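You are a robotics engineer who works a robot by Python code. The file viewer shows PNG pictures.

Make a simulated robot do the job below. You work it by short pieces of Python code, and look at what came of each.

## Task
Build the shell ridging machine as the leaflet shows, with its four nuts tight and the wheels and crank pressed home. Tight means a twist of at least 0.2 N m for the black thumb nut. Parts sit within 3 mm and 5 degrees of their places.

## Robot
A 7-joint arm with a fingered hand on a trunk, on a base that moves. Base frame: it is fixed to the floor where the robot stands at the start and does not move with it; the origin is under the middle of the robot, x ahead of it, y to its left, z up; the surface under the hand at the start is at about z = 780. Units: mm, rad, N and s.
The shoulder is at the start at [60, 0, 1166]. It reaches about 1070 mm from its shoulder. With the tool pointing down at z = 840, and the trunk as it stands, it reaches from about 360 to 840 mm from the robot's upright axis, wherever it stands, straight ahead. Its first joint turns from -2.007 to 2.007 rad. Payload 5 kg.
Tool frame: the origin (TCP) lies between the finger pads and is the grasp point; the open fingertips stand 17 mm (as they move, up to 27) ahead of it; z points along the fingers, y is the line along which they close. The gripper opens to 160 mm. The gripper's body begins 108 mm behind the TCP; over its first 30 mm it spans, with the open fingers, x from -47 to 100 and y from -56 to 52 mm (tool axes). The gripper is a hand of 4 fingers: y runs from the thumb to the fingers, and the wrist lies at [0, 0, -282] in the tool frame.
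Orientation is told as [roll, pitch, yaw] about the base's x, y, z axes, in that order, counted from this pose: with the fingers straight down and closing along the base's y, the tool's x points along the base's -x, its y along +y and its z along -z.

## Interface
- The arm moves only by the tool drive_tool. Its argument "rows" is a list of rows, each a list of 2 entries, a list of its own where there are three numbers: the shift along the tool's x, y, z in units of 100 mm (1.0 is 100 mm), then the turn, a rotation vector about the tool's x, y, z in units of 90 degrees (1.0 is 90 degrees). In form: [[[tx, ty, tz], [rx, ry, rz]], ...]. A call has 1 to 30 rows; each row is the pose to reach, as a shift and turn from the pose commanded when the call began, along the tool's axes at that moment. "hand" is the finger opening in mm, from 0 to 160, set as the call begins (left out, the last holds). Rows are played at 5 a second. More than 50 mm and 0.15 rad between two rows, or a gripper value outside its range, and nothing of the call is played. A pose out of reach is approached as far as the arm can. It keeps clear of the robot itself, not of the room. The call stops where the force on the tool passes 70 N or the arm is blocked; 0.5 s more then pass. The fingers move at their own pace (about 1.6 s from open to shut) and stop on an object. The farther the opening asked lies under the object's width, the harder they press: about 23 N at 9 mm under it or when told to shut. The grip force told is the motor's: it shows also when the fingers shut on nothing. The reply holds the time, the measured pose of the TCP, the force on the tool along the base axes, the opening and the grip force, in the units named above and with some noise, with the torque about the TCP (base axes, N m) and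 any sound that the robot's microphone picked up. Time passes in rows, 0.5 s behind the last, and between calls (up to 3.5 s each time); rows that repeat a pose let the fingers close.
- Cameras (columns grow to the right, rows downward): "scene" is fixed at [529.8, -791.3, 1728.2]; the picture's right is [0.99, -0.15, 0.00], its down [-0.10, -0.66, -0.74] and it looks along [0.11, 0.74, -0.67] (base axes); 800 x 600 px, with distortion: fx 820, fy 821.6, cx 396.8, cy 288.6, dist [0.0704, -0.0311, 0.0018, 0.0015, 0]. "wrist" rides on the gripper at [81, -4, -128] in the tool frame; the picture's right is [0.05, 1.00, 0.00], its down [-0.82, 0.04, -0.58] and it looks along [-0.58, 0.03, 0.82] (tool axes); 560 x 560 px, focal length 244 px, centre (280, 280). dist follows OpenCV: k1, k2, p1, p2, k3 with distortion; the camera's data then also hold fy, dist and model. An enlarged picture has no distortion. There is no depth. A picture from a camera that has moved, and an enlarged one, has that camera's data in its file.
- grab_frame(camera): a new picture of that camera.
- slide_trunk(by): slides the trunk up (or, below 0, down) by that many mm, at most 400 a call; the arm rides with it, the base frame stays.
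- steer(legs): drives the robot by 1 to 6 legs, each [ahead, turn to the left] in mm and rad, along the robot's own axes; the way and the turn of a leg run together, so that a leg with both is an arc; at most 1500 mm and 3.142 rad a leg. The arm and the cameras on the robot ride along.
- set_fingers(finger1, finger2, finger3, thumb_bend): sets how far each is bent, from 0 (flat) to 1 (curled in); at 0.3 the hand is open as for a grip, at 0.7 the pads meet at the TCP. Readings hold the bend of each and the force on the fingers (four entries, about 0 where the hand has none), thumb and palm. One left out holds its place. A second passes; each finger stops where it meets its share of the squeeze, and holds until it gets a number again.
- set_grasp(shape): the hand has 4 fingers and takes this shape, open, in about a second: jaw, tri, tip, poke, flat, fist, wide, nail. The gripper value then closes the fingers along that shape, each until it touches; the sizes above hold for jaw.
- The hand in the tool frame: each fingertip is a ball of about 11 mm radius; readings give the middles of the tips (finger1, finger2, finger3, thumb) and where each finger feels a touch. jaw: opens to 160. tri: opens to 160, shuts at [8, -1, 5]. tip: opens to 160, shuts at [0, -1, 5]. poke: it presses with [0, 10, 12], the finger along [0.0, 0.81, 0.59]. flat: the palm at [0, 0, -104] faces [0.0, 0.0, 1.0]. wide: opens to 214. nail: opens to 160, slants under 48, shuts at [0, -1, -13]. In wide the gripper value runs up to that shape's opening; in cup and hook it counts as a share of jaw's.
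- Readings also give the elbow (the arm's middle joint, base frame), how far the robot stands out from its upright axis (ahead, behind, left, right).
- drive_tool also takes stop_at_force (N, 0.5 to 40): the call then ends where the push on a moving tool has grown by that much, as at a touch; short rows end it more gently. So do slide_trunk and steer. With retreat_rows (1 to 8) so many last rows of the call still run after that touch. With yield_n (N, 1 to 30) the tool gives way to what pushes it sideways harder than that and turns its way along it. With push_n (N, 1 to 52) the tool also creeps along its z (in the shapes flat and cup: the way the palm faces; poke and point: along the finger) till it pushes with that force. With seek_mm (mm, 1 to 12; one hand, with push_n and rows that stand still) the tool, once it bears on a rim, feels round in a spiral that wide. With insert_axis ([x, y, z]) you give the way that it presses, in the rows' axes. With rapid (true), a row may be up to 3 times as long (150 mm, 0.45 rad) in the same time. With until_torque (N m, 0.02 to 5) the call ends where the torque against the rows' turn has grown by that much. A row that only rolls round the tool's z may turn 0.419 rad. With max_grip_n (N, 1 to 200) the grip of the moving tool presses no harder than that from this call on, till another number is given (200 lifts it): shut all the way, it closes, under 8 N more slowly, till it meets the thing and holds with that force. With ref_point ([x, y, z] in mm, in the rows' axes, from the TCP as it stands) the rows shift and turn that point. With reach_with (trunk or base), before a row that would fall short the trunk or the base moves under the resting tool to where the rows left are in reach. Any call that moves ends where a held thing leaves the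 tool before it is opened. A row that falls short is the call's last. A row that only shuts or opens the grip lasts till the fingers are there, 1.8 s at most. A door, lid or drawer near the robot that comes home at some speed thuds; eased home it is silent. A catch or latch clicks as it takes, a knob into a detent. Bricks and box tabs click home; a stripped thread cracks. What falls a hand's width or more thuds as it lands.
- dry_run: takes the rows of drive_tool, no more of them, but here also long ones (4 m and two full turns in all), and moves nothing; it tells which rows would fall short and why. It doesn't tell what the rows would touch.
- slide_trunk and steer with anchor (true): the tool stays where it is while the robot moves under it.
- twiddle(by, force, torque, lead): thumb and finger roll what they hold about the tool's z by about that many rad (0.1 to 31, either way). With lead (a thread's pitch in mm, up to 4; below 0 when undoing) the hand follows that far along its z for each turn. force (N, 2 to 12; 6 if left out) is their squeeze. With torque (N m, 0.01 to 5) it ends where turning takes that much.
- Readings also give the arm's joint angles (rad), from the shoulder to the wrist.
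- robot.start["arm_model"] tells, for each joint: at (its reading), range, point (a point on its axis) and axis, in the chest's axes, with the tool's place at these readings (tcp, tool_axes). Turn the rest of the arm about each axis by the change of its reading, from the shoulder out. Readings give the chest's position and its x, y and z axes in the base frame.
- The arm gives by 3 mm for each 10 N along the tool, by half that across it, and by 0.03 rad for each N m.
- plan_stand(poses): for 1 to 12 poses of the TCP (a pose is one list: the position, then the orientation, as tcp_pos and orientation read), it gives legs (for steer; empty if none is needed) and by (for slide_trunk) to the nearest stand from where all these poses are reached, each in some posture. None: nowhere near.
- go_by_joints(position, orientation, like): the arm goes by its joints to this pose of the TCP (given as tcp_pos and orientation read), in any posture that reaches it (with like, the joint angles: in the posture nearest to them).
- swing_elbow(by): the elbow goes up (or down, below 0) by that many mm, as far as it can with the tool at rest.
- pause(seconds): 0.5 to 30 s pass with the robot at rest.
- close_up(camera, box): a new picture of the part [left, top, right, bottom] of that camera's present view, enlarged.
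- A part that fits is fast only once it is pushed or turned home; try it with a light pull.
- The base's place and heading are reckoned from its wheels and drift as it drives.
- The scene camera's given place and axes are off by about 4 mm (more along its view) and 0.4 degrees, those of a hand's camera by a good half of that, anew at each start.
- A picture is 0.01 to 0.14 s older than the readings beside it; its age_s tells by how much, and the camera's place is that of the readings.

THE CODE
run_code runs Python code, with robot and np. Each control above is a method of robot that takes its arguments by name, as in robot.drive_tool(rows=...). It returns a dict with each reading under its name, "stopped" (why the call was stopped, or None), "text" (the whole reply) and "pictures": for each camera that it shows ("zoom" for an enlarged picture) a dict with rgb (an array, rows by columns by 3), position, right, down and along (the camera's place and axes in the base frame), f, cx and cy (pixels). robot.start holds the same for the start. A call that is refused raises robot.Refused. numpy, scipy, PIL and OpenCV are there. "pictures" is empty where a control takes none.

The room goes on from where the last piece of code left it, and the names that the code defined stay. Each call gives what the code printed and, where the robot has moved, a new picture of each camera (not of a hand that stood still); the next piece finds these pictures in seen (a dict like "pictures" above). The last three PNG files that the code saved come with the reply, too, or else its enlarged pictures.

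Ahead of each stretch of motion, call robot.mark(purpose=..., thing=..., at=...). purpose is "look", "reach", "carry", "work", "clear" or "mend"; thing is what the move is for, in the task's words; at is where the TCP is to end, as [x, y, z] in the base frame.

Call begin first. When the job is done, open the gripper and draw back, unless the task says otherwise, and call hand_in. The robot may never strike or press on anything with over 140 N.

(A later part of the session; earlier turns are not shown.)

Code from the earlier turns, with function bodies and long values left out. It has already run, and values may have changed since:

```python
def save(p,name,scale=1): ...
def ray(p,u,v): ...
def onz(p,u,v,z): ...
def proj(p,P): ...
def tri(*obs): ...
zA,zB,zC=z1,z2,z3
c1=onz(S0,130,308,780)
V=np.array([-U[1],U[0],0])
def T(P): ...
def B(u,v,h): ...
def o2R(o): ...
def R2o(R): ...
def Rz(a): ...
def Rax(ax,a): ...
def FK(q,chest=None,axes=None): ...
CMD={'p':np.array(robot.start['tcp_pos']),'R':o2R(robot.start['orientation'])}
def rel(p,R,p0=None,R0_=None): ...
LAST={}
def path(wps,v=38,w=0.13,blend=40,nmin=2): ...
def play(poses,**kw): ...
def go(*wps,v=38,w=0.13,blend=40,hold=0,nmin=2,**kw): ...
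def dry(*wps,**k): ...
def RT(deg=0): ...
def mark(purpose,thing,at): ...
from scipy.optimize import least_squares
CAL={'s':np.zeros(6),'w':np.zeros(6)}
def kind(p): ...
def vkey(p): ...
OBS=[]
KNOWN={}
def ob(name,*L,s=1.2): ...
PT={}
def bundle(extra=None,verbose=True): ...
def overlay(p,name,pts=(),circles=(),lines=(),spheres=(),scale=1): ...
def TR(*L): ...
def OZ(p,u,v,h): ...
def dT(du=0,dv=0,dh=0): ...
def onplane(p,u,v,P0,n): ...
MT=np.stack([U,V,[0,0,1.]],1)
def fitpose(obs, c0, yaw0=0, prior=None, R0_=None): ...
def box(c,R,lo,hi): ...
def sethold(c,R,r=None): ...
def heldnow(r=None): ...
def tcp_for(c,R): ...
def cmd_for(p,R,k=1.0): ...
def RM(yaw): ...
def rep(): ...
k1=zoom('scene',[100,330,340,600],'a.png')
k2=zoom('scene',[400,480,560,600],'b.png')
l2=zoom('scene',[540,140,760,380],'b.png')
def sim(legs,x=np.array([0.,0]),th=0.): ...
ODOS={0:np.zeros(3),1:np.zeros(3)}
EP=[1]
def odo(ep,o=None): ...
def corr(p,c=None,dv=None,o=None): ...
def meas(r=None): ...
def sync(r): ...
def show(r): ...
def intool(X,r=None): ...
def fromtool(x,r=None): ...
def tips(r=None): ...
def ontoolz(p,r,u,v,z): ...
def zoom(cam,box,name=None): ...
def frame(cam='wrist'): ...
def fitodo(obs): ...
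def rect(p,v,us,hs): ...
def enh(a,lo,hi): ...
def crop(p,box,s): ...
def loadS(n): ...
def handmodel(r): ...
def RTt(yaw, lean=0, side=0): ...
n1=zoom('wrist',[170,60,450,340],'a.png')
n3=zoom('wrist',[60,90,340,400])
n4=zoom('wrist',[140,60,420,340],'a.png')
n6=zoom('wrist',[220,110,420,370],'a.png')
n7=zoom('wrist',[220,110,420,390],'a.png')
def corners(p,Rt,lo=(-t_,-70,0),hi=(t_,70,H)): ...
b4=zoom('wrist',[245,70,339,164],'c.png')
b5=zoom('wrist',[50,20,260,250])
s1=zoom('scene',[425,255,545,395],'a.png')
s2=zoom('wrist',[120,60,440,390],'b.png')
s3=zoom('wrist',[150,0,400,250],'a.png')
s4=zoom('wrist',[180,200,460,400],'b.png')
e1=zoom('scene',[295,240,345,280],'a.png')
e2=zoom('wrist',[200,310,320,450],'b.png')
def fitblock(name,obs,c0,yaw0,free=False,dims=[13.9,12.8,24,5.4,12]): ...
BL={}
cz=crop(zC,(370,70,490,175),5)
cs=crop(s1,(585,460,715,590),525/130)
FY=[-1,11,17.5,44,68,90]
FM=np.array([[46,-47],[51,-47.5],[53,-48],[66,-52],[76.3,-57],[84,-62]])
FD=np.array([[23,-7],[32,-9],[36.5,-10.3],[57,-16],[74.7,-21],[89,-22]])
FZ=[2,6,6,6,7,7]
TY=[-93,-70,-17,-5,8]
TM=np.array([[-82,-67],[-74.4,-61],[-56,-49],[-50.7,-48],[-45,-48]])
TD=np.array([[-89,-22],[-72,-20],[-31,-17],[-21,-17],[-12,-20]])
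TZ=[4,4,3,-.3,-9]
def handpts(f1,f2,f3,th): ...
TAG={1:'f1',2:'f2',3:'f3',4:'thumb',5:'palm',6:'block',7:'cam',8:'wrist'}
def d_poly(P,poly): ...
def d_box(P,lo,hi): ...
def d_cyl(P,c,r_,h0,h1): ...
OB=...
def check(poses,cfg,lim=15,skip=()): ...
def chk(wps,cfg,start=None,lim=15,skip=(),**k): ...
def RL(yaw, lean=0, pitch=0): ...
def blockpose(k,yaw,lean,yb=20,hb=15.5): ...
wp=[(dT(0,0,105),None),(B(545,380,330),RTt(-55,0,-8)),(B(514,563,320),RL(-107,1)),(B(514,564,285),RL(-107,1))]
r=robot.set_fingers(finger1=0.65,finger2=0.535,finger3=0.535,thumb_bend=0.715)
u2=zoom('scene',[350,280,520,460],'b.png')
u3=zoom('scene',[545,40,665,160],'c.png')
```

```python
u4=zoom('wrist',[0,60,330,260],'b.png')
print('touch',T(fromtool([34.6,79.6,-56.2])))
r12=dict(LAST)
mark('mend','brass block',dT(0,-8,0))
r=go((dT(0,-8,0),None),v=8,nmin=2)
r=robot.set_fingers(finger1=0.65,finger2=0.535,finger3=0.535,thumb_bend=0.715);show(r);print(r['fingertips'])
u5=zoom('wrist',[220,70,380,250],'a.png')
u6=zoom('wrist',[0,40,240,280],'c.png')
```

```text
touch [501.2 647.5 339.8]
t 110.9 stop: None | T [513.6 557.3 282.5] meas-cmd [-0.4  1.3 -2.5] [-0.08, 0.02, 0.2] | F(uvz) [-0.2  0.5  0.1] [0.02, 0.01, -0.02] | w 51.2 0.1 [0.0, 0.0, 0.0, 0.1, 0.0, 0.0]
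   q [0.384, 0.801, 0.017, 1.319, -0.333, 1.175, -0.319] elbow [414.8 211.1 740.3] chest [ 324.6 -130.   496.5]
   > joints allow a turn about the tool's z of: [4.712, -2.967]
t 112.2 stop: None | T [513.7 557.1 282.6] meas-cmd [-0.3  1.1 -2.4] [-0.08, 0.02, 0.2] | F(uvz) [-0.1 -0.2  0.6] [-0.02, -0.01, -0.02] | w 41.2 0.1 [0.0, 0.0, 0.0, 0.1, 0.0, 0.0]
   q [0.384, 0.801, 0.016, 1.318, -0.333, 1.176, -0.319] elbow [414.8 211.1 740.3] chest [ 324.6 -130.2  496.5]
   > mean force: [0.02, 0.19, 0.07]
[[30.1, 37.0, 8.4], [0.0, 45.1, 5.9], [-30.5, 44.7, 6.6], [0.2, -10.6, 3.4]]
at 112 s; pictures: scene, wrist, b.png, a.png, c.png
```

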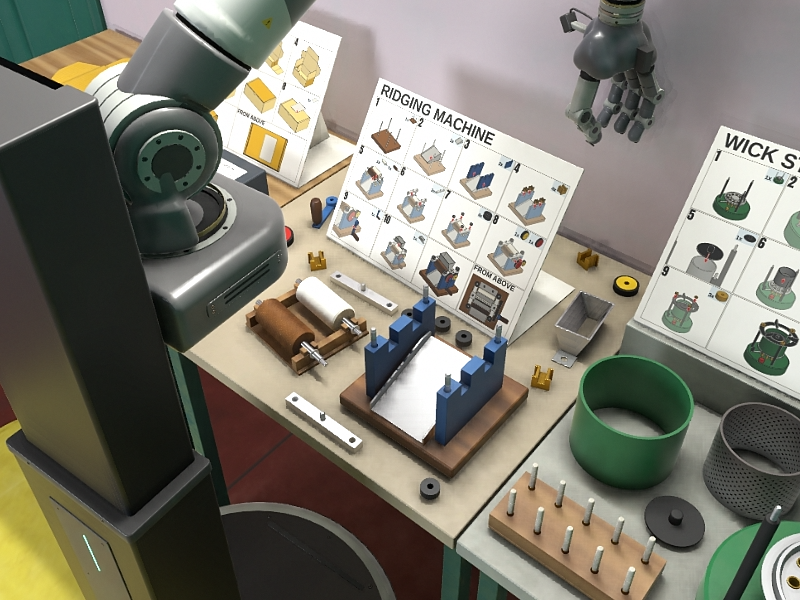

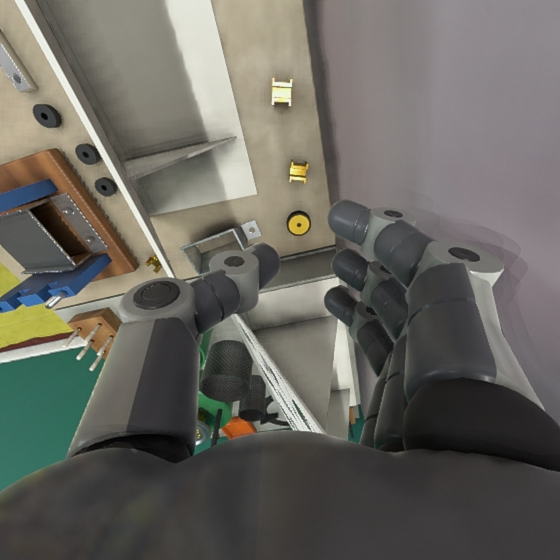

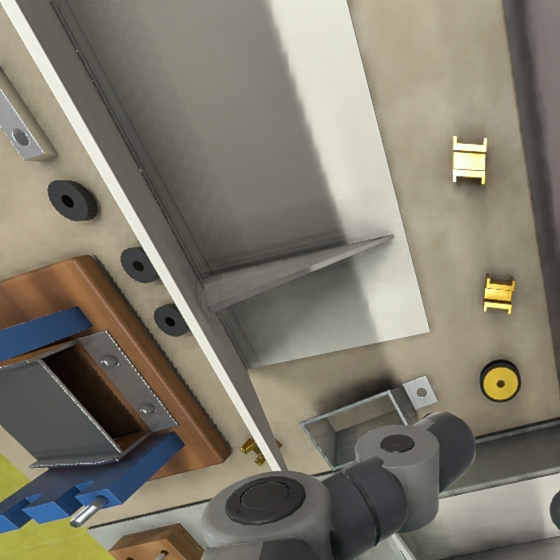

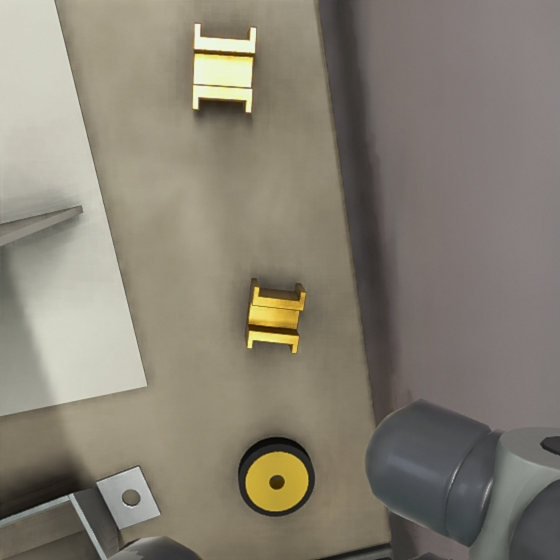

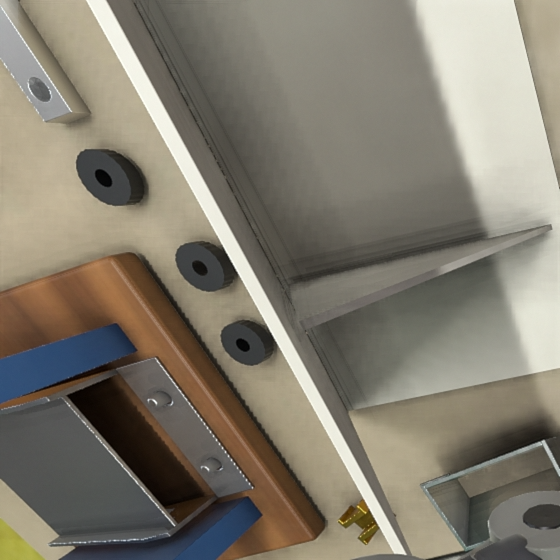

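```python
for p in (b4,b5,n3,n4,n7): p['ep']=1
ODOS.pop(2)
def bundle(verbose=True,sv=(.4,.4,.4,1.2,1.2,1.2),show_=None):
    names=sorted({o[0] for o in OBS});views=sorted({vkey(o[1]) for o in OBS if kind(o[1])=='w'});eps=sorted({o[1].get('ep',0) for o in OBS if kind(o[1])=='w'}-{0})
    X0=[]
    for n in names:
        L=[(corr(o[1]),o[2],o[3]) for o in OBS if o[0]==n]
        X0.append(KNOWN[n][0] if n in KNOWN else PT[n] if n in PT else tri(*L)[0] if len({vkey(l[0]) for l in L})>1 else onz(*L[0],790))
    ne=12+3*len(eps);nv=ne+6*len(views)
    x0=np.r_[CAL['s'],CAL['w'],np.ravel([ODOS[e] for e in eps]),np.zeros(6*len(views)),np.ravel(X0)]
    groups={}
    for i,(n,p,u,v,s) in enumerate(OBS): groups.setdefault((vkey(p),p['f'],p['cx'],p['cy']),[]).append(i)
    idx=np.array([names.index(o[0]) for o in OBS]);uv=np.array([o[2:4] for o in OBS],float);sg=np.array([o[4] for o in OBS])[:,None]
    def res(x):
        P=x[nv:].reshape(-1,3);out=np.zeros((len(OBS),2))
        for k,I in groups.items():
            p=OBS[I[0]][1]
            if kind(p)=='s': cam=corr(p,x[:6])
            else:
                i=views.index(vkey(p));e=p.get('ep',0);cam=corr(p,x[6:12],x[ne+6*i:ne+6+6*i],x[12+3*eps.index(e):15+3*eps.index(e)] if e else None)
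            out[I]=proj(cam,P[idx[I]])
        out=[((out-uv)/sg).ravel(),x[:6]/[4,4,7,7,7,7],x[6:12]/[2.5,2.5,4,4,4,4],x[ne:nv]/np.tile(sv,len(views))]
        out+=[(P[names.index(n)]-X)/s for n,(X,s) in KNOWN.items() if n in names]
        return np.concatenate(out)
    Q0,d0=odo(EP[0])
    s=least_squares(res,x0,loss='soft_l1',f_scale=1.5,x_scale='jac',max_nfev=30)
    CAL['s'],CAL['w']=s.x[:6],s.x[6:12];PT.update(zip(names,s.x[nv:].reshape(-1,3)))
    for i,e in enumerate(eps): ODOS[e]=s.x[12+3*i:15+3*i]
    Q,d=odo(EP[0]);CMD['p']=Q@(Q0.T@(CMD['p']-d0))+d;CMD['R']=Q@Q0.T@CMD['R']
    print('cal',CAL,ODOS,'cost',s.cost)
    for v_,x in zip(views,s.x[ne:nv].reshape(-1,6)): print('  view',T(v_).round(),x)
    rr=res(s.x)[:2*len(OBS)].reshape(-1,2)
    if verbose:
        for n in names:
            if show_ is None or n.startswith(show_): print(n,T(PT[n]),[round(float(np.linalg.norm(rr[i])),1) for i,o in enumerate(OBS) if o[0]==n])
OBS[:]=[o for o in OBS if o[0]!='barFpin']
for n,p,u,v in [('red',n3,83,80),('crankhub',n3,267,93),('barB1',n3,138,267),('yel',n3,413,484),('crankhub',n1,46,163),
 ('nut4',s3,73,101),('barF2',s3,342,115),('barF1',s3,509,148),('red',s4,522,120),('yel',s4,89,432),('brownTip',s2,438,113),
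 ('yel',u5,277,482),('nut1',u6,103,177),('nut2',u6,200,268),('nut3',u6,242,344),('barB2',u6,39,89),('yel',n4,234,514),
 ('p2a',n4,264,135),('p2b',n4,260,328),('p2a',n1,245,410),('p2b',n1,237,506),('p2a',n6,345,151),('p2b',n6,263,543),
 ('yel',l2,345,358),('nut1',u2,313,116),('nut2',u2,425,140),('nut3',u2,496,188),('barB2',u2,246,83),('rodFR',u2,444,314),('rodBR',u2,616,152),('rodBL',u2,369,17),
 ('hopB',u5,131,498),('hopF',zC,351,439),('hopF',s1,738,446),('hopF',e2,164,220),('nut4',k2,151,37),('barF1',k1,566,156),('barF2',k1,695,247)]: ob(n,(p,u,v))
ob('hopB',(u4,421,392))
for i,(u,v) in enumerate([(420,378),(484,425),(553,468)]): ob('tipb%d'%i,(u3,u,v),s=3)
Q,d=odo(1)
OBS[:]=[o for o in OBS if not o[0].startswith('tipb') and o[0]!='hopB']
bundle()
print('touch',T(fromtool([34.6,79.6,-56.2],r12)),'tips px',[proj(corr(u3),t).round() for t in tips(r12)])
```

```text
cal {'s': array([ 1. , -0.6,  5.7,  2.3, -7. ,  2.2]), 'w': array([ 0.6, -0. ,  2.2, -1.3,  2.6, -0.3])} {0: array([0., 0., 0.]), 1: array([-11.2,   2.1,   7.9])} cost 31.695373841669202
  view [ 65.  47. 253.] [-0.2 -0.1  0.2  0.6  0.3 -0.7]
  view [136.  25. 270.] [ 0.1  0.4  0.1 -0.7  0.2  0.1]
  view [106. 126. 421.] [-0.1  0.2 -0.  -1.3 -0.8 -0.4]
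  view [448.  90. 373.] [ 0.4 -0.3  0.1  0.1  1.   0.8]
  view [  6. 524. 462.] [ 0.2 -0.3 -0.1  0.7  0.5  0.6]
  view [662.  90. 201.] [-0.  -0.  -0.   0.  -0.1  0. ]
  view [665.  88. 343.] [-0.2 -0.1 -0.2  0.2 -0.5 -0.1]
  view [503. 250. 333.] [-0.2  0.2  0.  -0.5 -0.4 -0.3]
  view [209. 552. 198.] [ 0.1  0.1  0.  -0.   0.1  0. ]
  view [211. 558. 428.] [-0.2 -0.  -0.   0.3 -0.4 -0.2]
  view [441. 582. 410.] [ 0.1 -0.1 -0.   0.3  0.4  0.2]
barB1 [209.6 273.9  13.2] [0.1, 0.5, 0.7]
barB2 [326.2 274.4  13. ] [0.7, 1.0, 0.1, 0.1, 0.5]
barBpin [268.1 273.8  26.2] [0.1, 0.2, 0.2]
barF1 [352.2  30.   12.8] [0.2, 0.3, 0.4, 0.5, 0.4]
barF2 [468.6  29.1  13.4] [0.9, 0.2, 0.2, 0.5, 0.5]
brownEnd [170.2 126.1  30.4] [0.4, 0.3]
brownTip [353.5  97.4  32. ] [0.8, 0.5, 0.1, 0.6]
chFL [12.7 49.3  0.3] [0.1, 0.1]
chFR [111.   49.4   0.9] [0.2, 0.1]
chL [37.1 62.9  1. ] [0.7, 0.5, 0.7]
chR [87.3 62.7  0.5] [0.0, 0.0]
crankhub [ 45.9 428.4  13.7] [0.3, 0.6, 0.3, 0.4, 0.4]
hopF [608.3 366.5   0.6] [0.4, 0.4, 0.1]
nut1 [366.7 277.4  13.8] [0.9, 1.3, 1.5, 0.4, 0.1, 0.9]
nut2 [419.6 298.6  13.8] [0.4, 1.1, 0.2, 0.5, 0.8, 0.5, 0.2]
nut3 [465.7 294.7  14. ] [0.8, 0.5, 0.6, 0.6, 0.4]
nut4 [600.4  40.   13.7] [0.3, 1.7, 0.2, 0.3, 0.3]
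p1a [451.7 100.3 270.1] [0.6, 0.4]
p1b [434.4  99.4 270.9] [0.4, 0.3]
p1c [454.8  99.6 171.2] [1.2, 1.3]
p1d [438.5  98.9 170.3] [0.2, 0.2]
p1hole [442.7 111.8 270.6] [1.1, 0.8, 0.5]
p2a [220.4 587.1 100.2] [0.5, 0.6, 0.2]
p2b [337.2 588.5  99.2] [0.3, 0.3, 0.1]
plBL [147.9  37.5  97.8] [0.8, 0.2, 0.1]
plBot [148.5  37.   -3. ] [0.4, 0.2]
plFL [147.4  20.2  98. ] [0.5, 0.6, 0.5]
plateH1 [159.3  28.4  98.6] [0.4, 0.2, 0.1, 0.4, 0.2]
plateH2 [275.8  27.8  98.7] [0.5, 0.8, 0.8, 0.7]
red [ 42.4 283.4  13.5] [0.2, 0.6, 0.6, 0.5, 0.7, 1.3]
rodBL [442.2 223.9 157.2] [0.1, 0.4, 0.3, 0.7]
rodBR [570.8 224.9 157. ] [0.3, 0.9, 0.5, 0.4, 0.7, 1.5]
rodFR [571.9 108.8 157.1] [0.1, 1.1, 1.3, 0.4, 0.8]
tip0 [ -6.3  96.1 115.4] [1.0]
tip1 [ -7.1 126.  115.2] [0.7]
tip2 [ -6.7 156.2 115.5] [0.6]
whiteTip [349.9 179.   32.5] [0.6, 0.2, 0.3, 0.8]
yel [600.3 575.4  13.4] [0.6, 0.9, 1.7, 0.7, 0.3, 0.4, 0.6]
touch [497.6 648.1 339.8] tips px [array([420., 377.]), array([483., 420.]), array([552., 466.]), array([349., 468.])]
at 112 s; pictures: none, as the robot has not moved
```

```python
def fitblock(name,obs,c0,yaw0,h0=0.3,d=[13.9,12.4,23.5,5.6,11.2]):
    def mp(k): return np.array([k[0]*(d[0] if abs(k[0])==1 else d[3]/abs(k[0])),k[1]*d[1],{0:0,1:d[2],2:d[4]}[k[2]]])
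    def res(x):
        R=RM(x[2]);c=B(x[0],x[1],h0)
        return np.ravel([proj(corr(p),c+R@mp(k))-[u,v] for k,p,u,v in obs])
    s=least_squares(res,np.r_[c0,yaw0]);print(name,s.x,np.abs(s.fun).max().round(1));return s.x
BL[4]=fitblock('b4',[((-1,-1,1),u5,194,23),((-1,1,1),u5,256,27),((1,-1,1),u5,192,109),((1,1,1),u5,252,112)],(415,590),-15)
BL[3]=fitblock('b3',[((-1,-1,1),u5,251,284),((-1,1,1),u5,306,291),((1,-1,1),u5,246,347),((1,1,1),u5,298,353)],(515,590),-18)
fitblock('b3 scene',[((-1,-1,1),cz,130,162),((1,-1,1),cz,296,303),((-1,-1,0),cz,102,320),((1,-1,0),cz,267,460),((-1,1,1),cz,300,92),((1,1,1),cz,466,228),((-.5,-1,1),cz,178,203),((.5,-1,1),cz,246,258)],(515,592),-12)
print('leaf top',OZ(u6,106,0,264.5),OZ(u6,260,290,264.5),OZ(u6,403,545,264.5))
OB['wall']=lambda P:646+0.008*(P[:,0]-500)-P[:,1];OB['table']=lambda P:P[:,2]-0.3
def check(poses,cfg,lim=15,skip=()):
    S=handpts(*cfg);best={}
    for p,R in poses:
        Pw=p+S[:,:3]@R.T;P=(Pw-c1)@MT
        for n,f in OB.items():
            if n in skip: continue
            d=f(P)-S[:,3];i=d.argmin()
            if d[i]<best.get(n,(lim,))[0]: best[n]=(round(float(d[i]),1),TAG[int(S[i,4])],T(p).round().tolist())
    print('clear:',best);return min([b[0] for b in best.values()]+[lim])
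def chk(wps,cfg,start=None,lim=15,skip=(),**k):
    sv=dict(CMD)
    if start: CMD['p'],CMD['R']=start
    m=check(path(list(wps),**{'v':5,'w':0.05,**k}),cfg,lim,skip);CMD.update(sv);return m
pg,Rg=blockpose(3,-109,6,yb=19.5,hb=17.5);print(T(pg))
wp=[(B(512,560,250),RL(-109,1)),(B(511,563,130),RL(-109,2)),(pg+[0,0,38],Rg)]
chk(wp,(25,45,45,-10.6));chk([(pg,Rg)],(21,45,45,-10.6),start=wp[-1])
```

```text
b4 [418.1 588.3 -16.3] 0.9
b3 [515.6 590.  -19.1] 1.7
b3 scene [516.7 589.9 -18.8] 4.6
leaf top [385.6 487.4 264.5] [434.3 484.1 264.5] [506.4 481.6 264.5]
[509.2 571.4  18.4]
clear: {'wall': (4.9, 'f1', [509.0, 571.0, 56.0]), 'leaf': (8.4, 'palm', [510.0, 566.0, 106.0])}
clear: {'wall': (6.1, 'f2', [509.0, 571.0, 18.0]), 'table': (3.3, 'thumb', [509.0, 571.0, 18.0])}
at 112 s; pictures: none, as the robot has not moved
```

```python
mark('reach','brass block',pg)
wp[-1]=(pg+[0,0,36]-1.0*V,Rg)
r=go(*wp,v=9,blend=20,stop_at_force=3);print(r['fingertips'],r['bend'])
u7=zoom('wrist',[250,170,400,320],'a.png')
u8=zoom('scene',[550,190,650,290],'b.png')
```

```text
t 122.1 stop: None | T [510.3 570.2  51.7] meas-cmd [ 1.1 -0.2 -2.7] [-0.11, -0.2, -0.19] | F(uvz) [-0.5  0.8 -0.1] [-0.02, 0.01, 0.03] | w 29.0 0.1 [0.0, 0.0, 0.0, 0.0, 0.0, 0.1]
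   q [0.372, 1.164, 0.01, 1.292, -0.201, 0.672, -0.11] elbow [433.3 276.6 613.7] chest [ 324.7 -130.1  496.5]
   > joints allow a turn about the tool's z of: [4.014, -3.316]
[[29.6, 21.1, 7.3], [0.0, 45.1, 5.9], [-30.5, 44.7, 6.6], [0.2, -10.6, 3.4]] [0.65, 0.53, 0.53, 0.71]
at 122 s; pictures: scene, wrist, a.png, b.png
```

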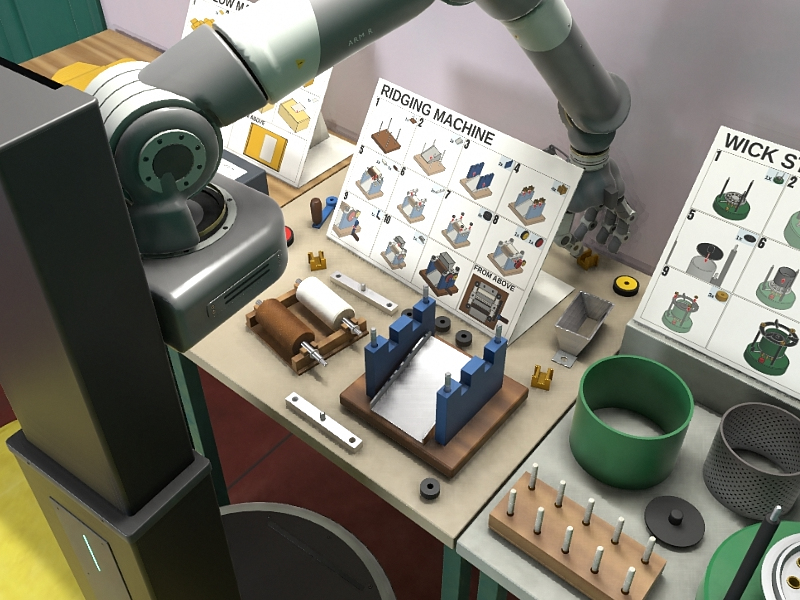

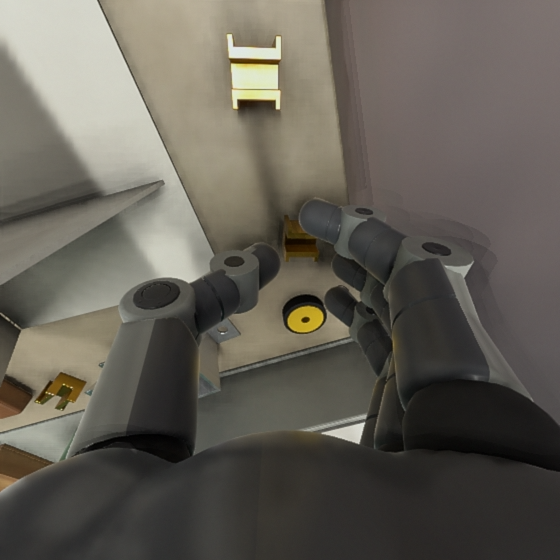

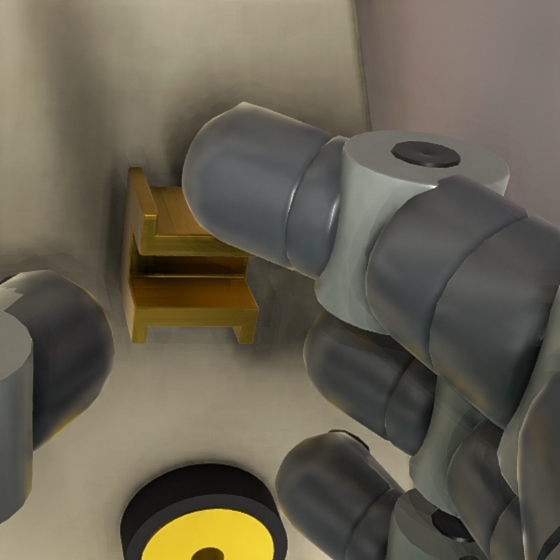

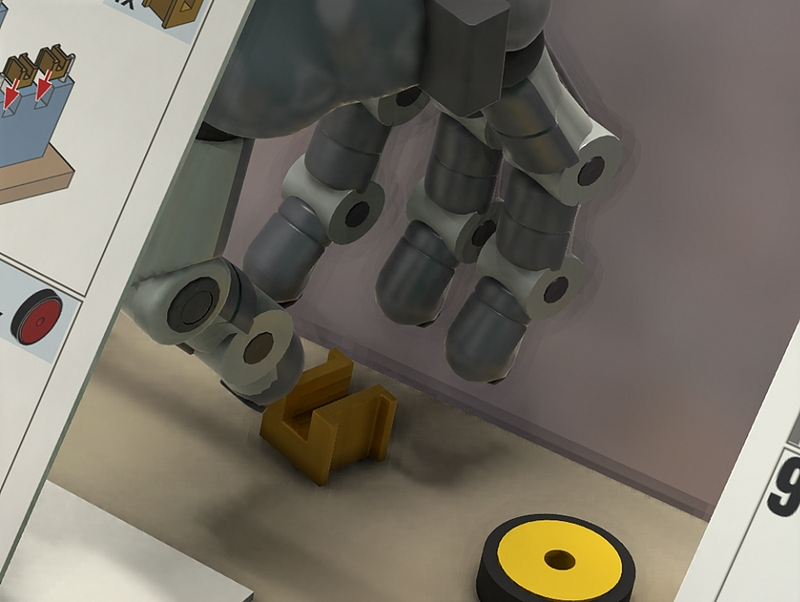

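```python
x=fitblock('b3',[((-1,-1,1),u7,143,214),((1,-1,1),u7,131,342),((1,1,1),u7,254,344),((-1,-1,0),u7,129,167),((.5,1,1),u7,259,307),((.5,-1,1),u7,134,306)],(515,590),-18)
Wn=frame();x4_=fitblock('b4',[((-1,-1,1),Wn,226,34),((-1,1,1),Wn,282,35),((1,-1,1),Wn,232,108),((1,1,1),Wn,280,109)],(415,590),-15)
BL[3]=(BL[3]+x)/2
pg,Rg=blockpose(3,-109,6,yb=19.5,hb=18);print(T(pg))
r=go(cmd_for(pg,Rg,0.6),v=6,stop_at_force=3)
print([T(t) for t in tips()])
u9=zoom('scene',[550,205,650,305],'a.png')
```

```text
b3 [516.6 589.5 -19.5] 1.7
b4 [418.5 587.3 -16.7] 1.5
[509.7 571.1  18.9]
t 124.0 stop: None | T [509.5 571.6  19.9] meas-cmd [ 0.5  0.4 -0.7] [-0.18, -0.33, -0.19] | F(uvz) [ 0.4 -0.2 -1.3] [0.02, 0.02, 0.0] | w 29.0 0.0 [0.0, 0.1, 0.0, 0.0, 0.1, 0.0]
   q [0.368, 1.234, 0.009, 1.241, -0.195, 0.649, -0.101] elbow [432.5 282.7 589.6] chest [ 324.6 -130.   496.5]
   > joints allow a turn about the tool's z of: [3.84, -3.316]
[array([488.7, 601.9,  14.7]), array([524.4, 614.6,  18.7]), array([553.1, 604.3,  18.1]), array([506. , 562.1,  15.4])]
at 124 s; pictures: scene, wrist, a.png
```

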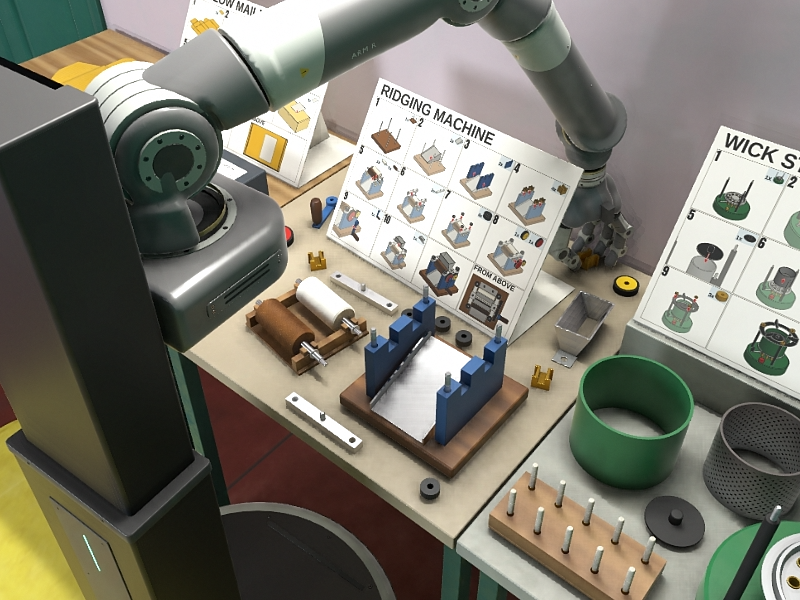

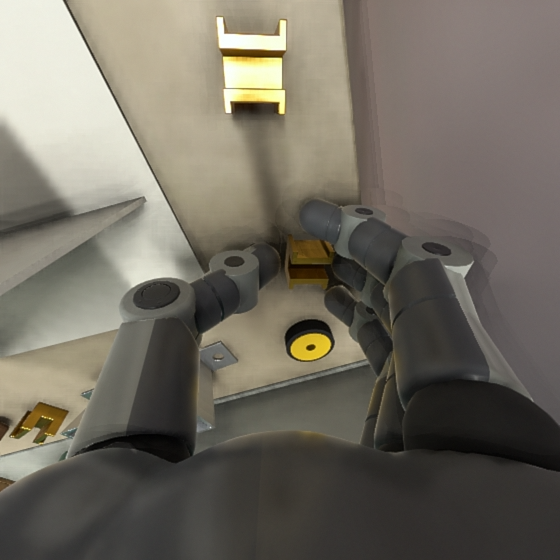

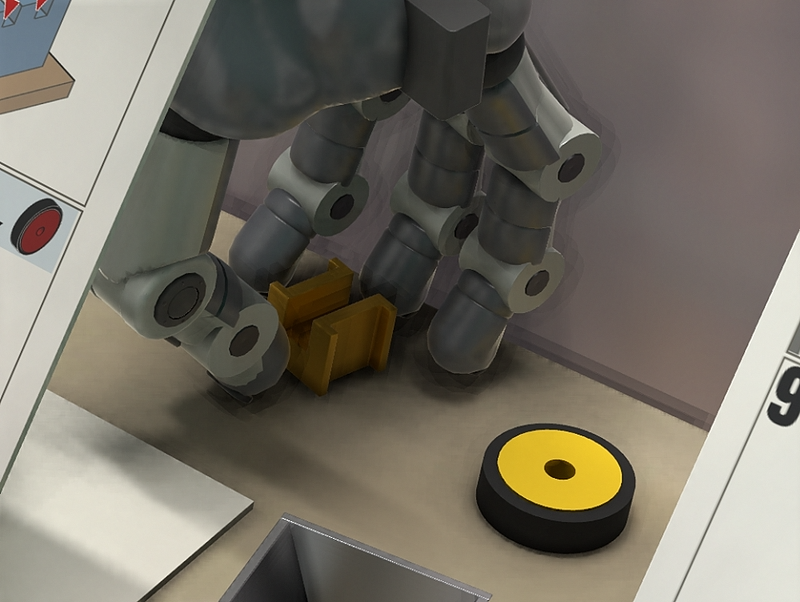

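```python
r=robot.set_fingers(finger2=0.68);show(r);print(r['fingertips'],r['bend'],[T(t) for t in tips()])
u9=zoom('scene',[550,205,650,305],'a.png')
```

```text
t 125.2 stop: None | T [509.6 571.4  19.8] meas-cmd [ 0.6  0.2 -0.8] [-0.2, -0.2, -0.37] | F(uvz) [0.1 0.2 0.5] [0.02, -0.02, -0.02] | w 29.0 0.0 [0.0, 0.4, 0.1, 0.1, 0.3, 0.1]
   q [0.368, 1.234, 0.009, 1.243, -0.194, 0.648, -0.101] elbow [432.5 282.7 589.6] chest [ 324.6 -130.2  496.6]
   > mean force: [0.26, -0.15, 0.51]
   > touch: [-, [0.4, 27.1, 11.0], -, [7.8, -11.4, 18.2]]
[[29.6, 21.1, 7.3], [0.2, 37.0, 9.1], [-30.5, 44.7, 6.6], [0.2, -10.6, 3.4]] [0.65, 0.56, 0.53, 0.71] [array([488.8, 601.7,  14.6]), array([521.9, 607.1,  14.6]), array([553.3, 604. ,  17.9]), array([506.1, 561.9,  15.3])]
at 125 s; pictures: scene, wrist, a.png
```

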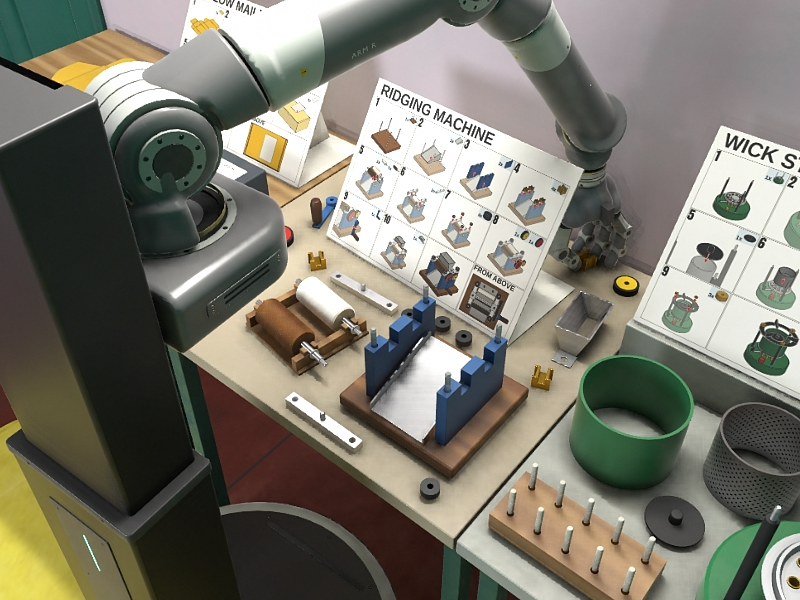

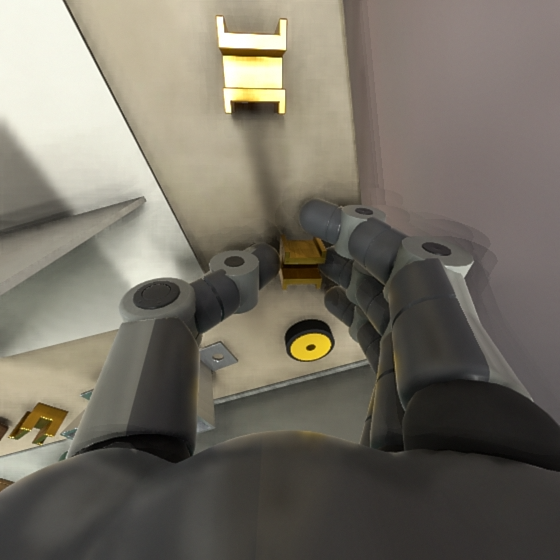

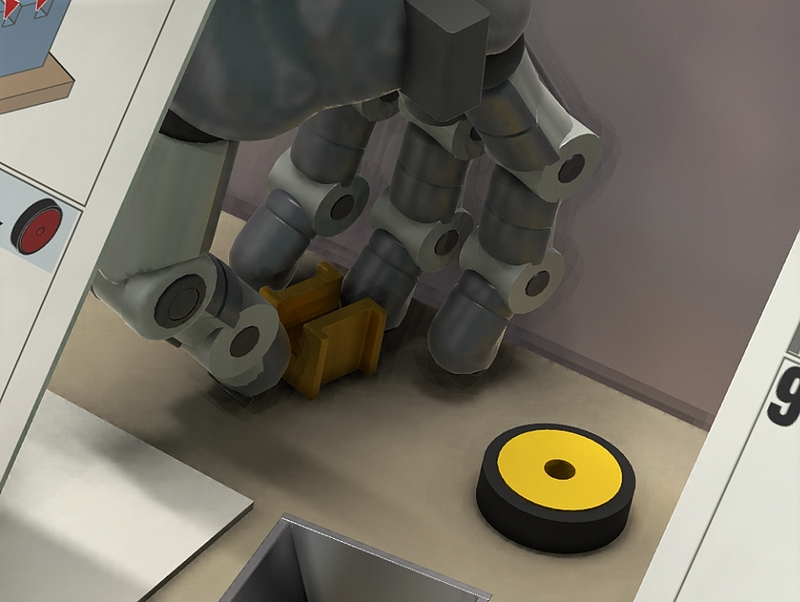

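```python
r=robot.set_fingers(finger2=0.68,thumb_bend=0.77);show(r);print(r['fingertips'],r['bend'],[T(t) for t in tips()])
u9=zoom('scene',[550,205,650,305],'a.png')
```

```text
t 126.5 stop: None | T [509.4 571.1  19.9] meas-cmd [ 0.4 -0.2 -0.7] [-0.2, -0.2, -0.37] | F(uvz) [-0.  -0.4  1.9] [0.05, -0.0, 0.01] | w 26.7 5.4 [0.1, 4.9, 0.0, 0.0, 5.1, 0.1]
   q [0.368, 1.232, 0.009, 1.246, -0.194, 0.644, -0.099] elbow [433.  281.1 588.5] chest [ 324.6 -130.4  496.5]
   > mean force: [-0.43, -0.09, 1.68]
   > touch: [-, [0.5, 26.9, 9.7], -, [2.1, 2.3, 6.3]]
[[29.6, 21.1, 7.3], [0.4, 35.0, 8.9], [-30.5, 44.7, 6.6], [0.1, -7.8, 2.7]] [0.65, 0.57, 0.53, 0.73] [array([488.6, 601.3,  14.7]), array([520.8, 604.9,  14.6]), array([553.1, 603.6,  18. ]), array([506.9, 564. ,  16.4])]
at 127 s; pictures: scene, wrist, a.png
```

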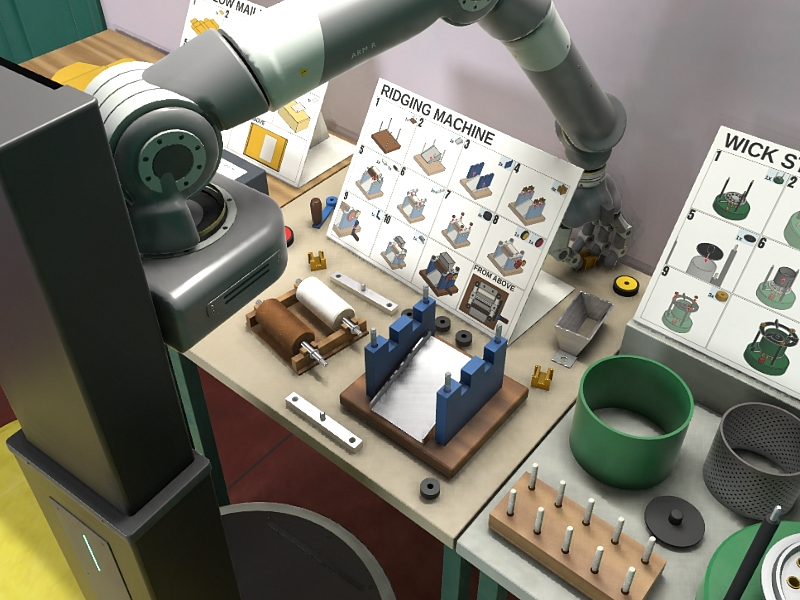

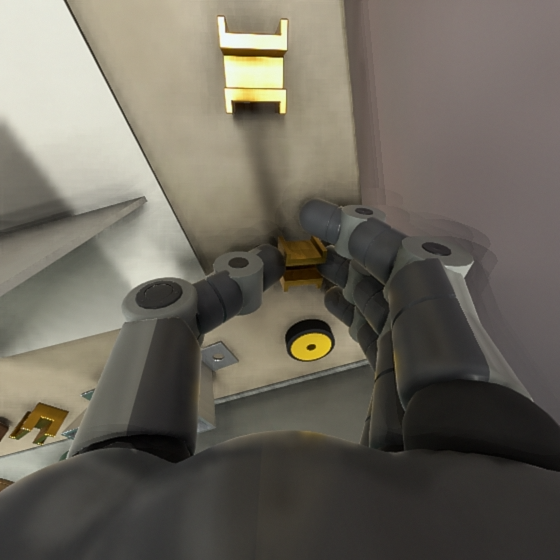

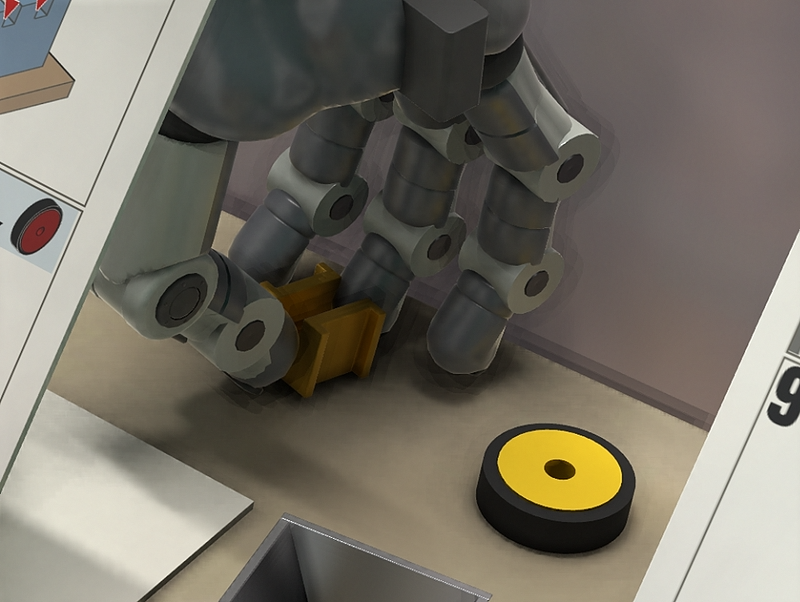

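```python
wp=[(dT(0,-2,36),None),(B(511,563,130),RL(-109,2)),(B(514,560,300),RL(-109,1))]
wp2=[(B(545,470,325),RL(-85,1)),(B(580,260,250),RL(-15,8)),(B(586,194,175),RL(0.6,10))]
m=chk(wp+wp2,(21,37,45,-8),blend=30,skip=('table',))
if m>3:
    mark('carry','brass block',B(586,194,120))
    r=go(wp[0],v=10);print(r['fingertips'])
    if r['finger forces'][1]>3:
        r=go(*wp[1:],v=20,blend=30)
        r=go(*wp2,v=40,w=0.145,blend=50)
        r=robot.set_fingers(finger1=0.53);show(r);print(r['fingertips'])
        v1=zoom('wrist',[200,150,400,350],'a.png')
        v2=zoom('scene',[440,265,540,365],'b.png')
```

```text
clear: {'wall': (7.0, 'f1', [509.0, 571.0, 22.0]), 'leaf': (7.7, 'palm', [510.0, 565.0, 105.0])}
t 128.0 stop: None | T [508.5 570.4  54.1] meas-cmd [-0.6  1.2 -2.5] [-0.33, -0.21, -0.25] | F(uvz) [ 0.5 -0.  -0.6] [0.01, -0.01, 0.03] | w 26.7 4.3 [0.0, 4.3, 0.0, 0.0, 4.2, 0.1]
   q [0.37, 1.155, 0.009, 1.299, -0.199, 0.674, -0.112] elbow [428.6 274.1 616.7] chest [ 324.6 -130.   496.5]
   > touch: [-, [0.4, 26.5, 10.1], -, [1.1, 1.7, 5.9]]
   > joints allow a turn about the tool's z of: [4.014, -3.316]
[[29.6, 21.1, 7.3], [0.4, 35.0, 8.9], [-30.5, 44.7, 6.6], [0.1, -7.8, 2.7]]
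t 131.4 stop: None | T [514.2 562.9 297.5] meas-cmd [ 0.2  2.9 -2.5] [0.01, 0.12, -0.08] | F(uvz) [ 0.2 -0.1 -1. ] [0.02, 0.02, 0.01] | w 26.7 4.0 [0.0, 4.1, 0.1, 0.0, 3.7, 0.0]
   q [0.386, 0.796, 0.01, 1.286, -0.342, 1.22, -0.305] elbow [414.2 211.2 741.4] chest [ 324.8 -129.9  496.2]
   > touch: [-, [1.3, 26.7, 10.3], -, [1.2, 1.9, 6.3]]
   > joints allow a turn about the tool's z of: [4.712, -2.967]
t 135.0 stop: None | T [586.7 194.3 174.1] meas-cmd [ 0.7  0.3 -0.9] [-0.29, 0.02, -0.07] | F(uvz) [-0.2  0.5 -1.1] [0.01, 0.02, -0.03] | w 26.7 3.8 [0.0, 3.9, 0.1, 0.0, 3.7, 0.0]
   q [1.306, 0.607, 0.41, 2.197, -0.396, 0.609, -2.391] elbow [551.3  19.9 792. ] chest [ 324.7 -130.1  496.2]
   > touch: [-, [1.4, 26.8, 10.4], -, [1.2, 2.4, 5.5]]
   > joints allow a turn about the tool's z of: [6.283, -1.047]
t 135.8 stop: None | T [586.8 194.4 174.4] meas-cmd [ 0.8  0.4 -0.6] [-0.23, -0.15, -0.13] | F(uvz) [ 1.1  0.9 -1.3] [-0.01, -0.0, -0.05] | w 31.8 4.4 [0.0, 4.0, 0.1, 0.1, 3.6, 0.1]
   q [1.304, 0.607, 0.408, 2.197, -0.396, 0.609, -2.389] elbow [548.4  20.3 793.5] chest [ 324.7 -130.2  496.2]
   > mean force: [-0.09, -0.11, -0.95]
   > touch: [-, [0.6, 26.7, 10.2], -, [1.6, 1.4, 6.0]]
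[[30.3, 28.9, 6.0], [0.4, 35.0, 8.9], [-30.5, 44.7, 6.6], [-0.5, -7.3, 2.2]]
at 136 s; pictures: scene, wrist, a.png, b.png
```

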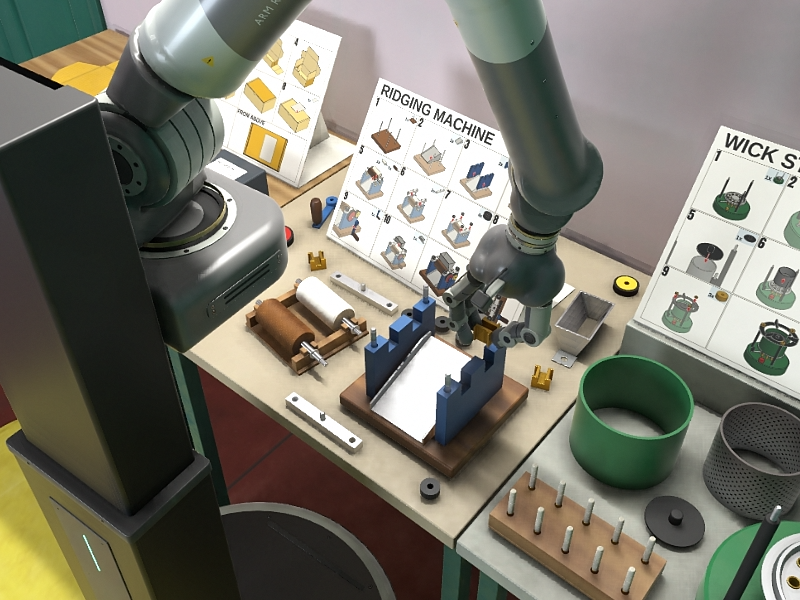

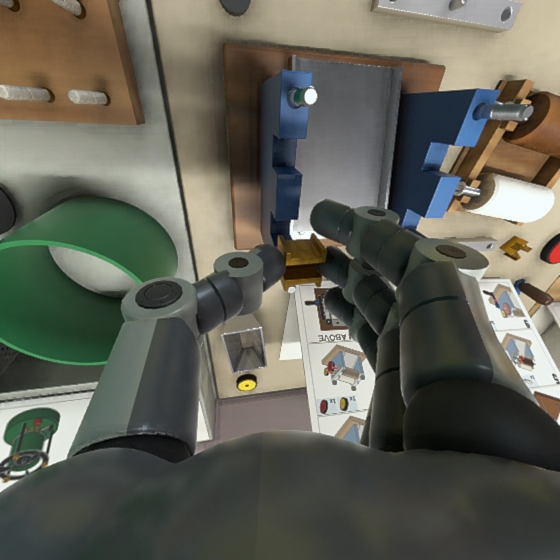

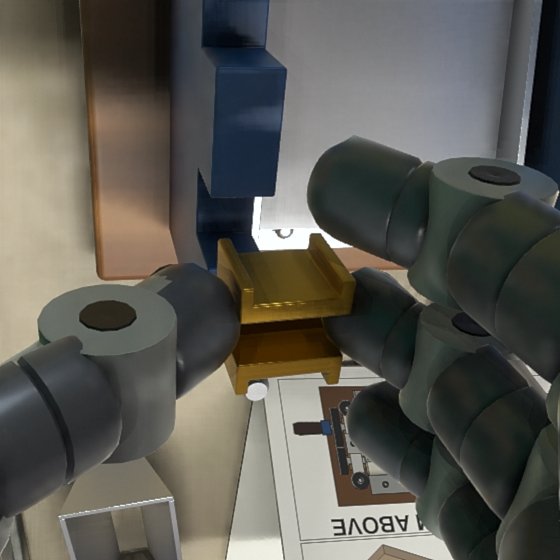

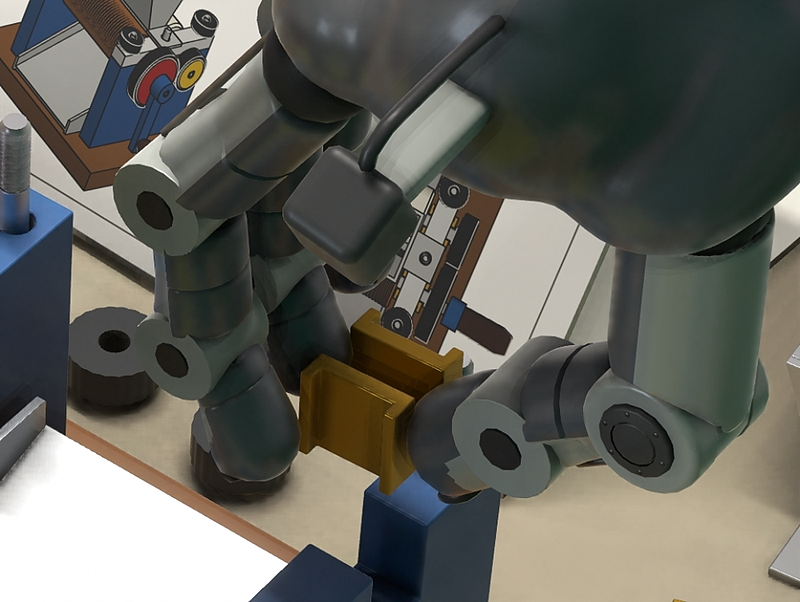

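```python
a_,b_,hb_=13.9,12.4,23.5
r13=dict(LAST);Wn=frame();v3=zoom('wrist',[240,50,380,190],'c.png')
print('rodFR',OZ(Wn,310,96,157.1),T(PT['rodFR']),'rodBR',OZ(v1,256,390,157),T(PT['rodBR']))
O=[((a_,b_,0),v1,218,240),((a_,-b_,0),v1,319,233),((a_,b_,hb_),v1,241,291),((a_,-b_,hb_),v1,354,280),((-a_,b_,hb_),v1,236,394),((-a_,-b_,hb_),v1,338,384),((-5.6,b_,hb_),v1,239,364),((-5.6,-b_,hb_),v1,342,356),
((a_,-b_,0),v2,299,450),((a_,-b_,hb_),v2,300,371),((a_,b_,0),v2,389,496),((-a_,b_,hb_),v2,463,351),((-a_,-b_,hb_),v2,370,309)]
c,R=fitpose(O,B(572,194,155),yaw0=-90)
def blk(c,R): return box(c,R,(-a_,-b_,0),(a_,b_,hb_))
PR=B(571.35,166.85,24.8);RP=RM(0.55)
def platel(P0,RP): return box(P0,RP,(-9,-70,0),(9,70,99.5))+box(P0,RP,(-9,16.2,75.5),(9,38,99.5))+box(P0,RP,(-9,-38,75.5),(9,-16.2,99.5))
overlay(v1,'a.png',lines=blk(c,R)+platel(PR,RP),scale=1.5);overlay(v2,'b.png',lines=blk(c,R)+platel(PR,RP));overlay(v3,'c.png',lines=platel(PR,RP))
```

```text
rodFR [571.5 108.8 157.1] [571.9 108.8 157.1] rodBR [570.1 225.3 157. ] [570.8 224.9 157. ]
fit [569.3 196.3 152.6] rot about U,V,Z deg [-1.4, -2.41, 2.0] res [0.5 0.1 1.1 0.9 0.3 1.6 1.9 1.5 2.4 1.3 0.3 1.  2.8]
at 136 s; pictures: a.png, b.png, c.png
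```

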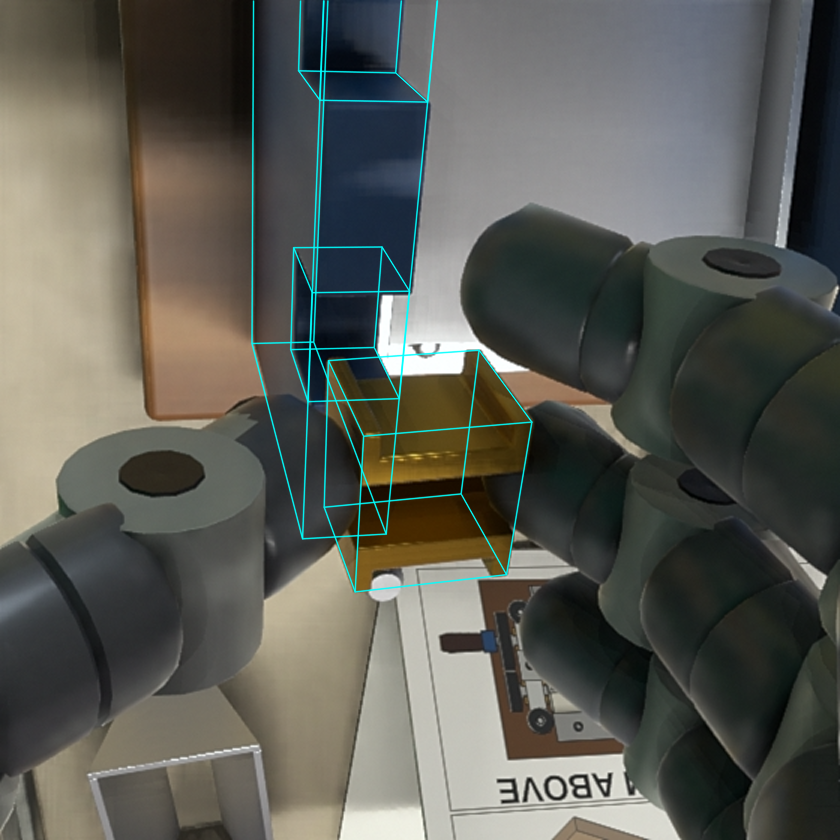

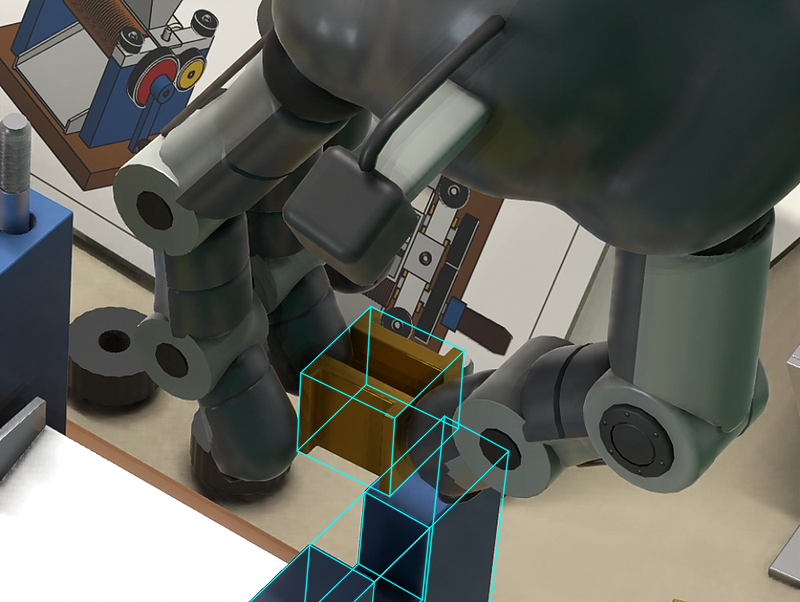

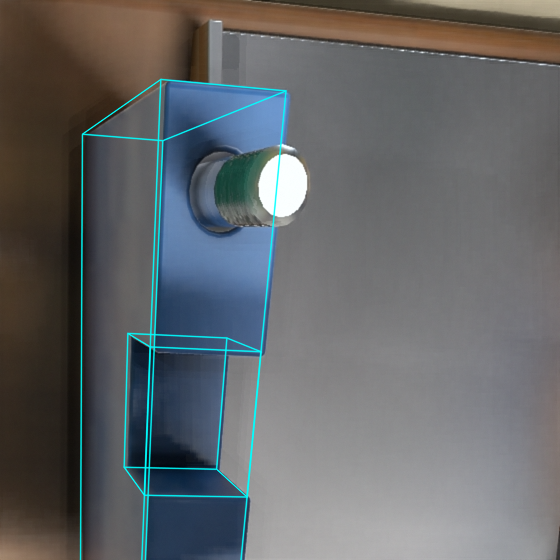

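```python
sethold(c,R,r13)
SL=PR+RP@[0,27.4,99.5]
r=go(cmd_for(*tcp_for(SL+[0,0,3],RM(-89.45)),k=0.7),v=6,nmin=4,hold=2);rep();print(T(SL),r['fingertips'])
c,R=heldnow()
v1=zoom('wrist',[240,190,360,310]);v2=zoom('scene',[450,305,520,375])
overlay(v1,'a.png',lines=blk(c,R)+platel(PR,RP),scale=1.5);overlay(v2,'b.png',lines=blk(c,R)+platel(PR,RP))
```

```text
t 137.7 stop: None | T [588.1 191.  147.4] meas-cmd [-0.7 -0.  -1.3] [-0.04, -0.06, 0.06] | F(uvz) [-0.2 -0.5 -0.7] [0.0, -0.04, 0.05] | w 33.4 4.0 [0.0, 3.9, 0.0, 0.1, 3.6, 0.0]
   q [1.354, 0.691, 0.417, 2.173, -0.377, 0.565, -2.419] elbow [579.4  15.9 769.9] chest [ 324.6 -130.2  496.2]
   > mean force: [0.5, 0.22, -1.2]
   > touch: [-, [0.5, 26.8, 10.0], -, [0.6, 1.7, 5.9]]
   > joints allow a turn about the tool's z of: [6.283, -1.047]
held [569.8 193.9 126.4] [0.06, 0.12, -89.3]
[571.1 194.2 124.3] [[28.6, 31.1, 5.9], [0.4, 35.0, 8.9], [-30.5, 44.7, 6.6], [-0.5, -7.3, 2.2]]
at 138 s; pictures: scene, wrist, a.png, b.png
```

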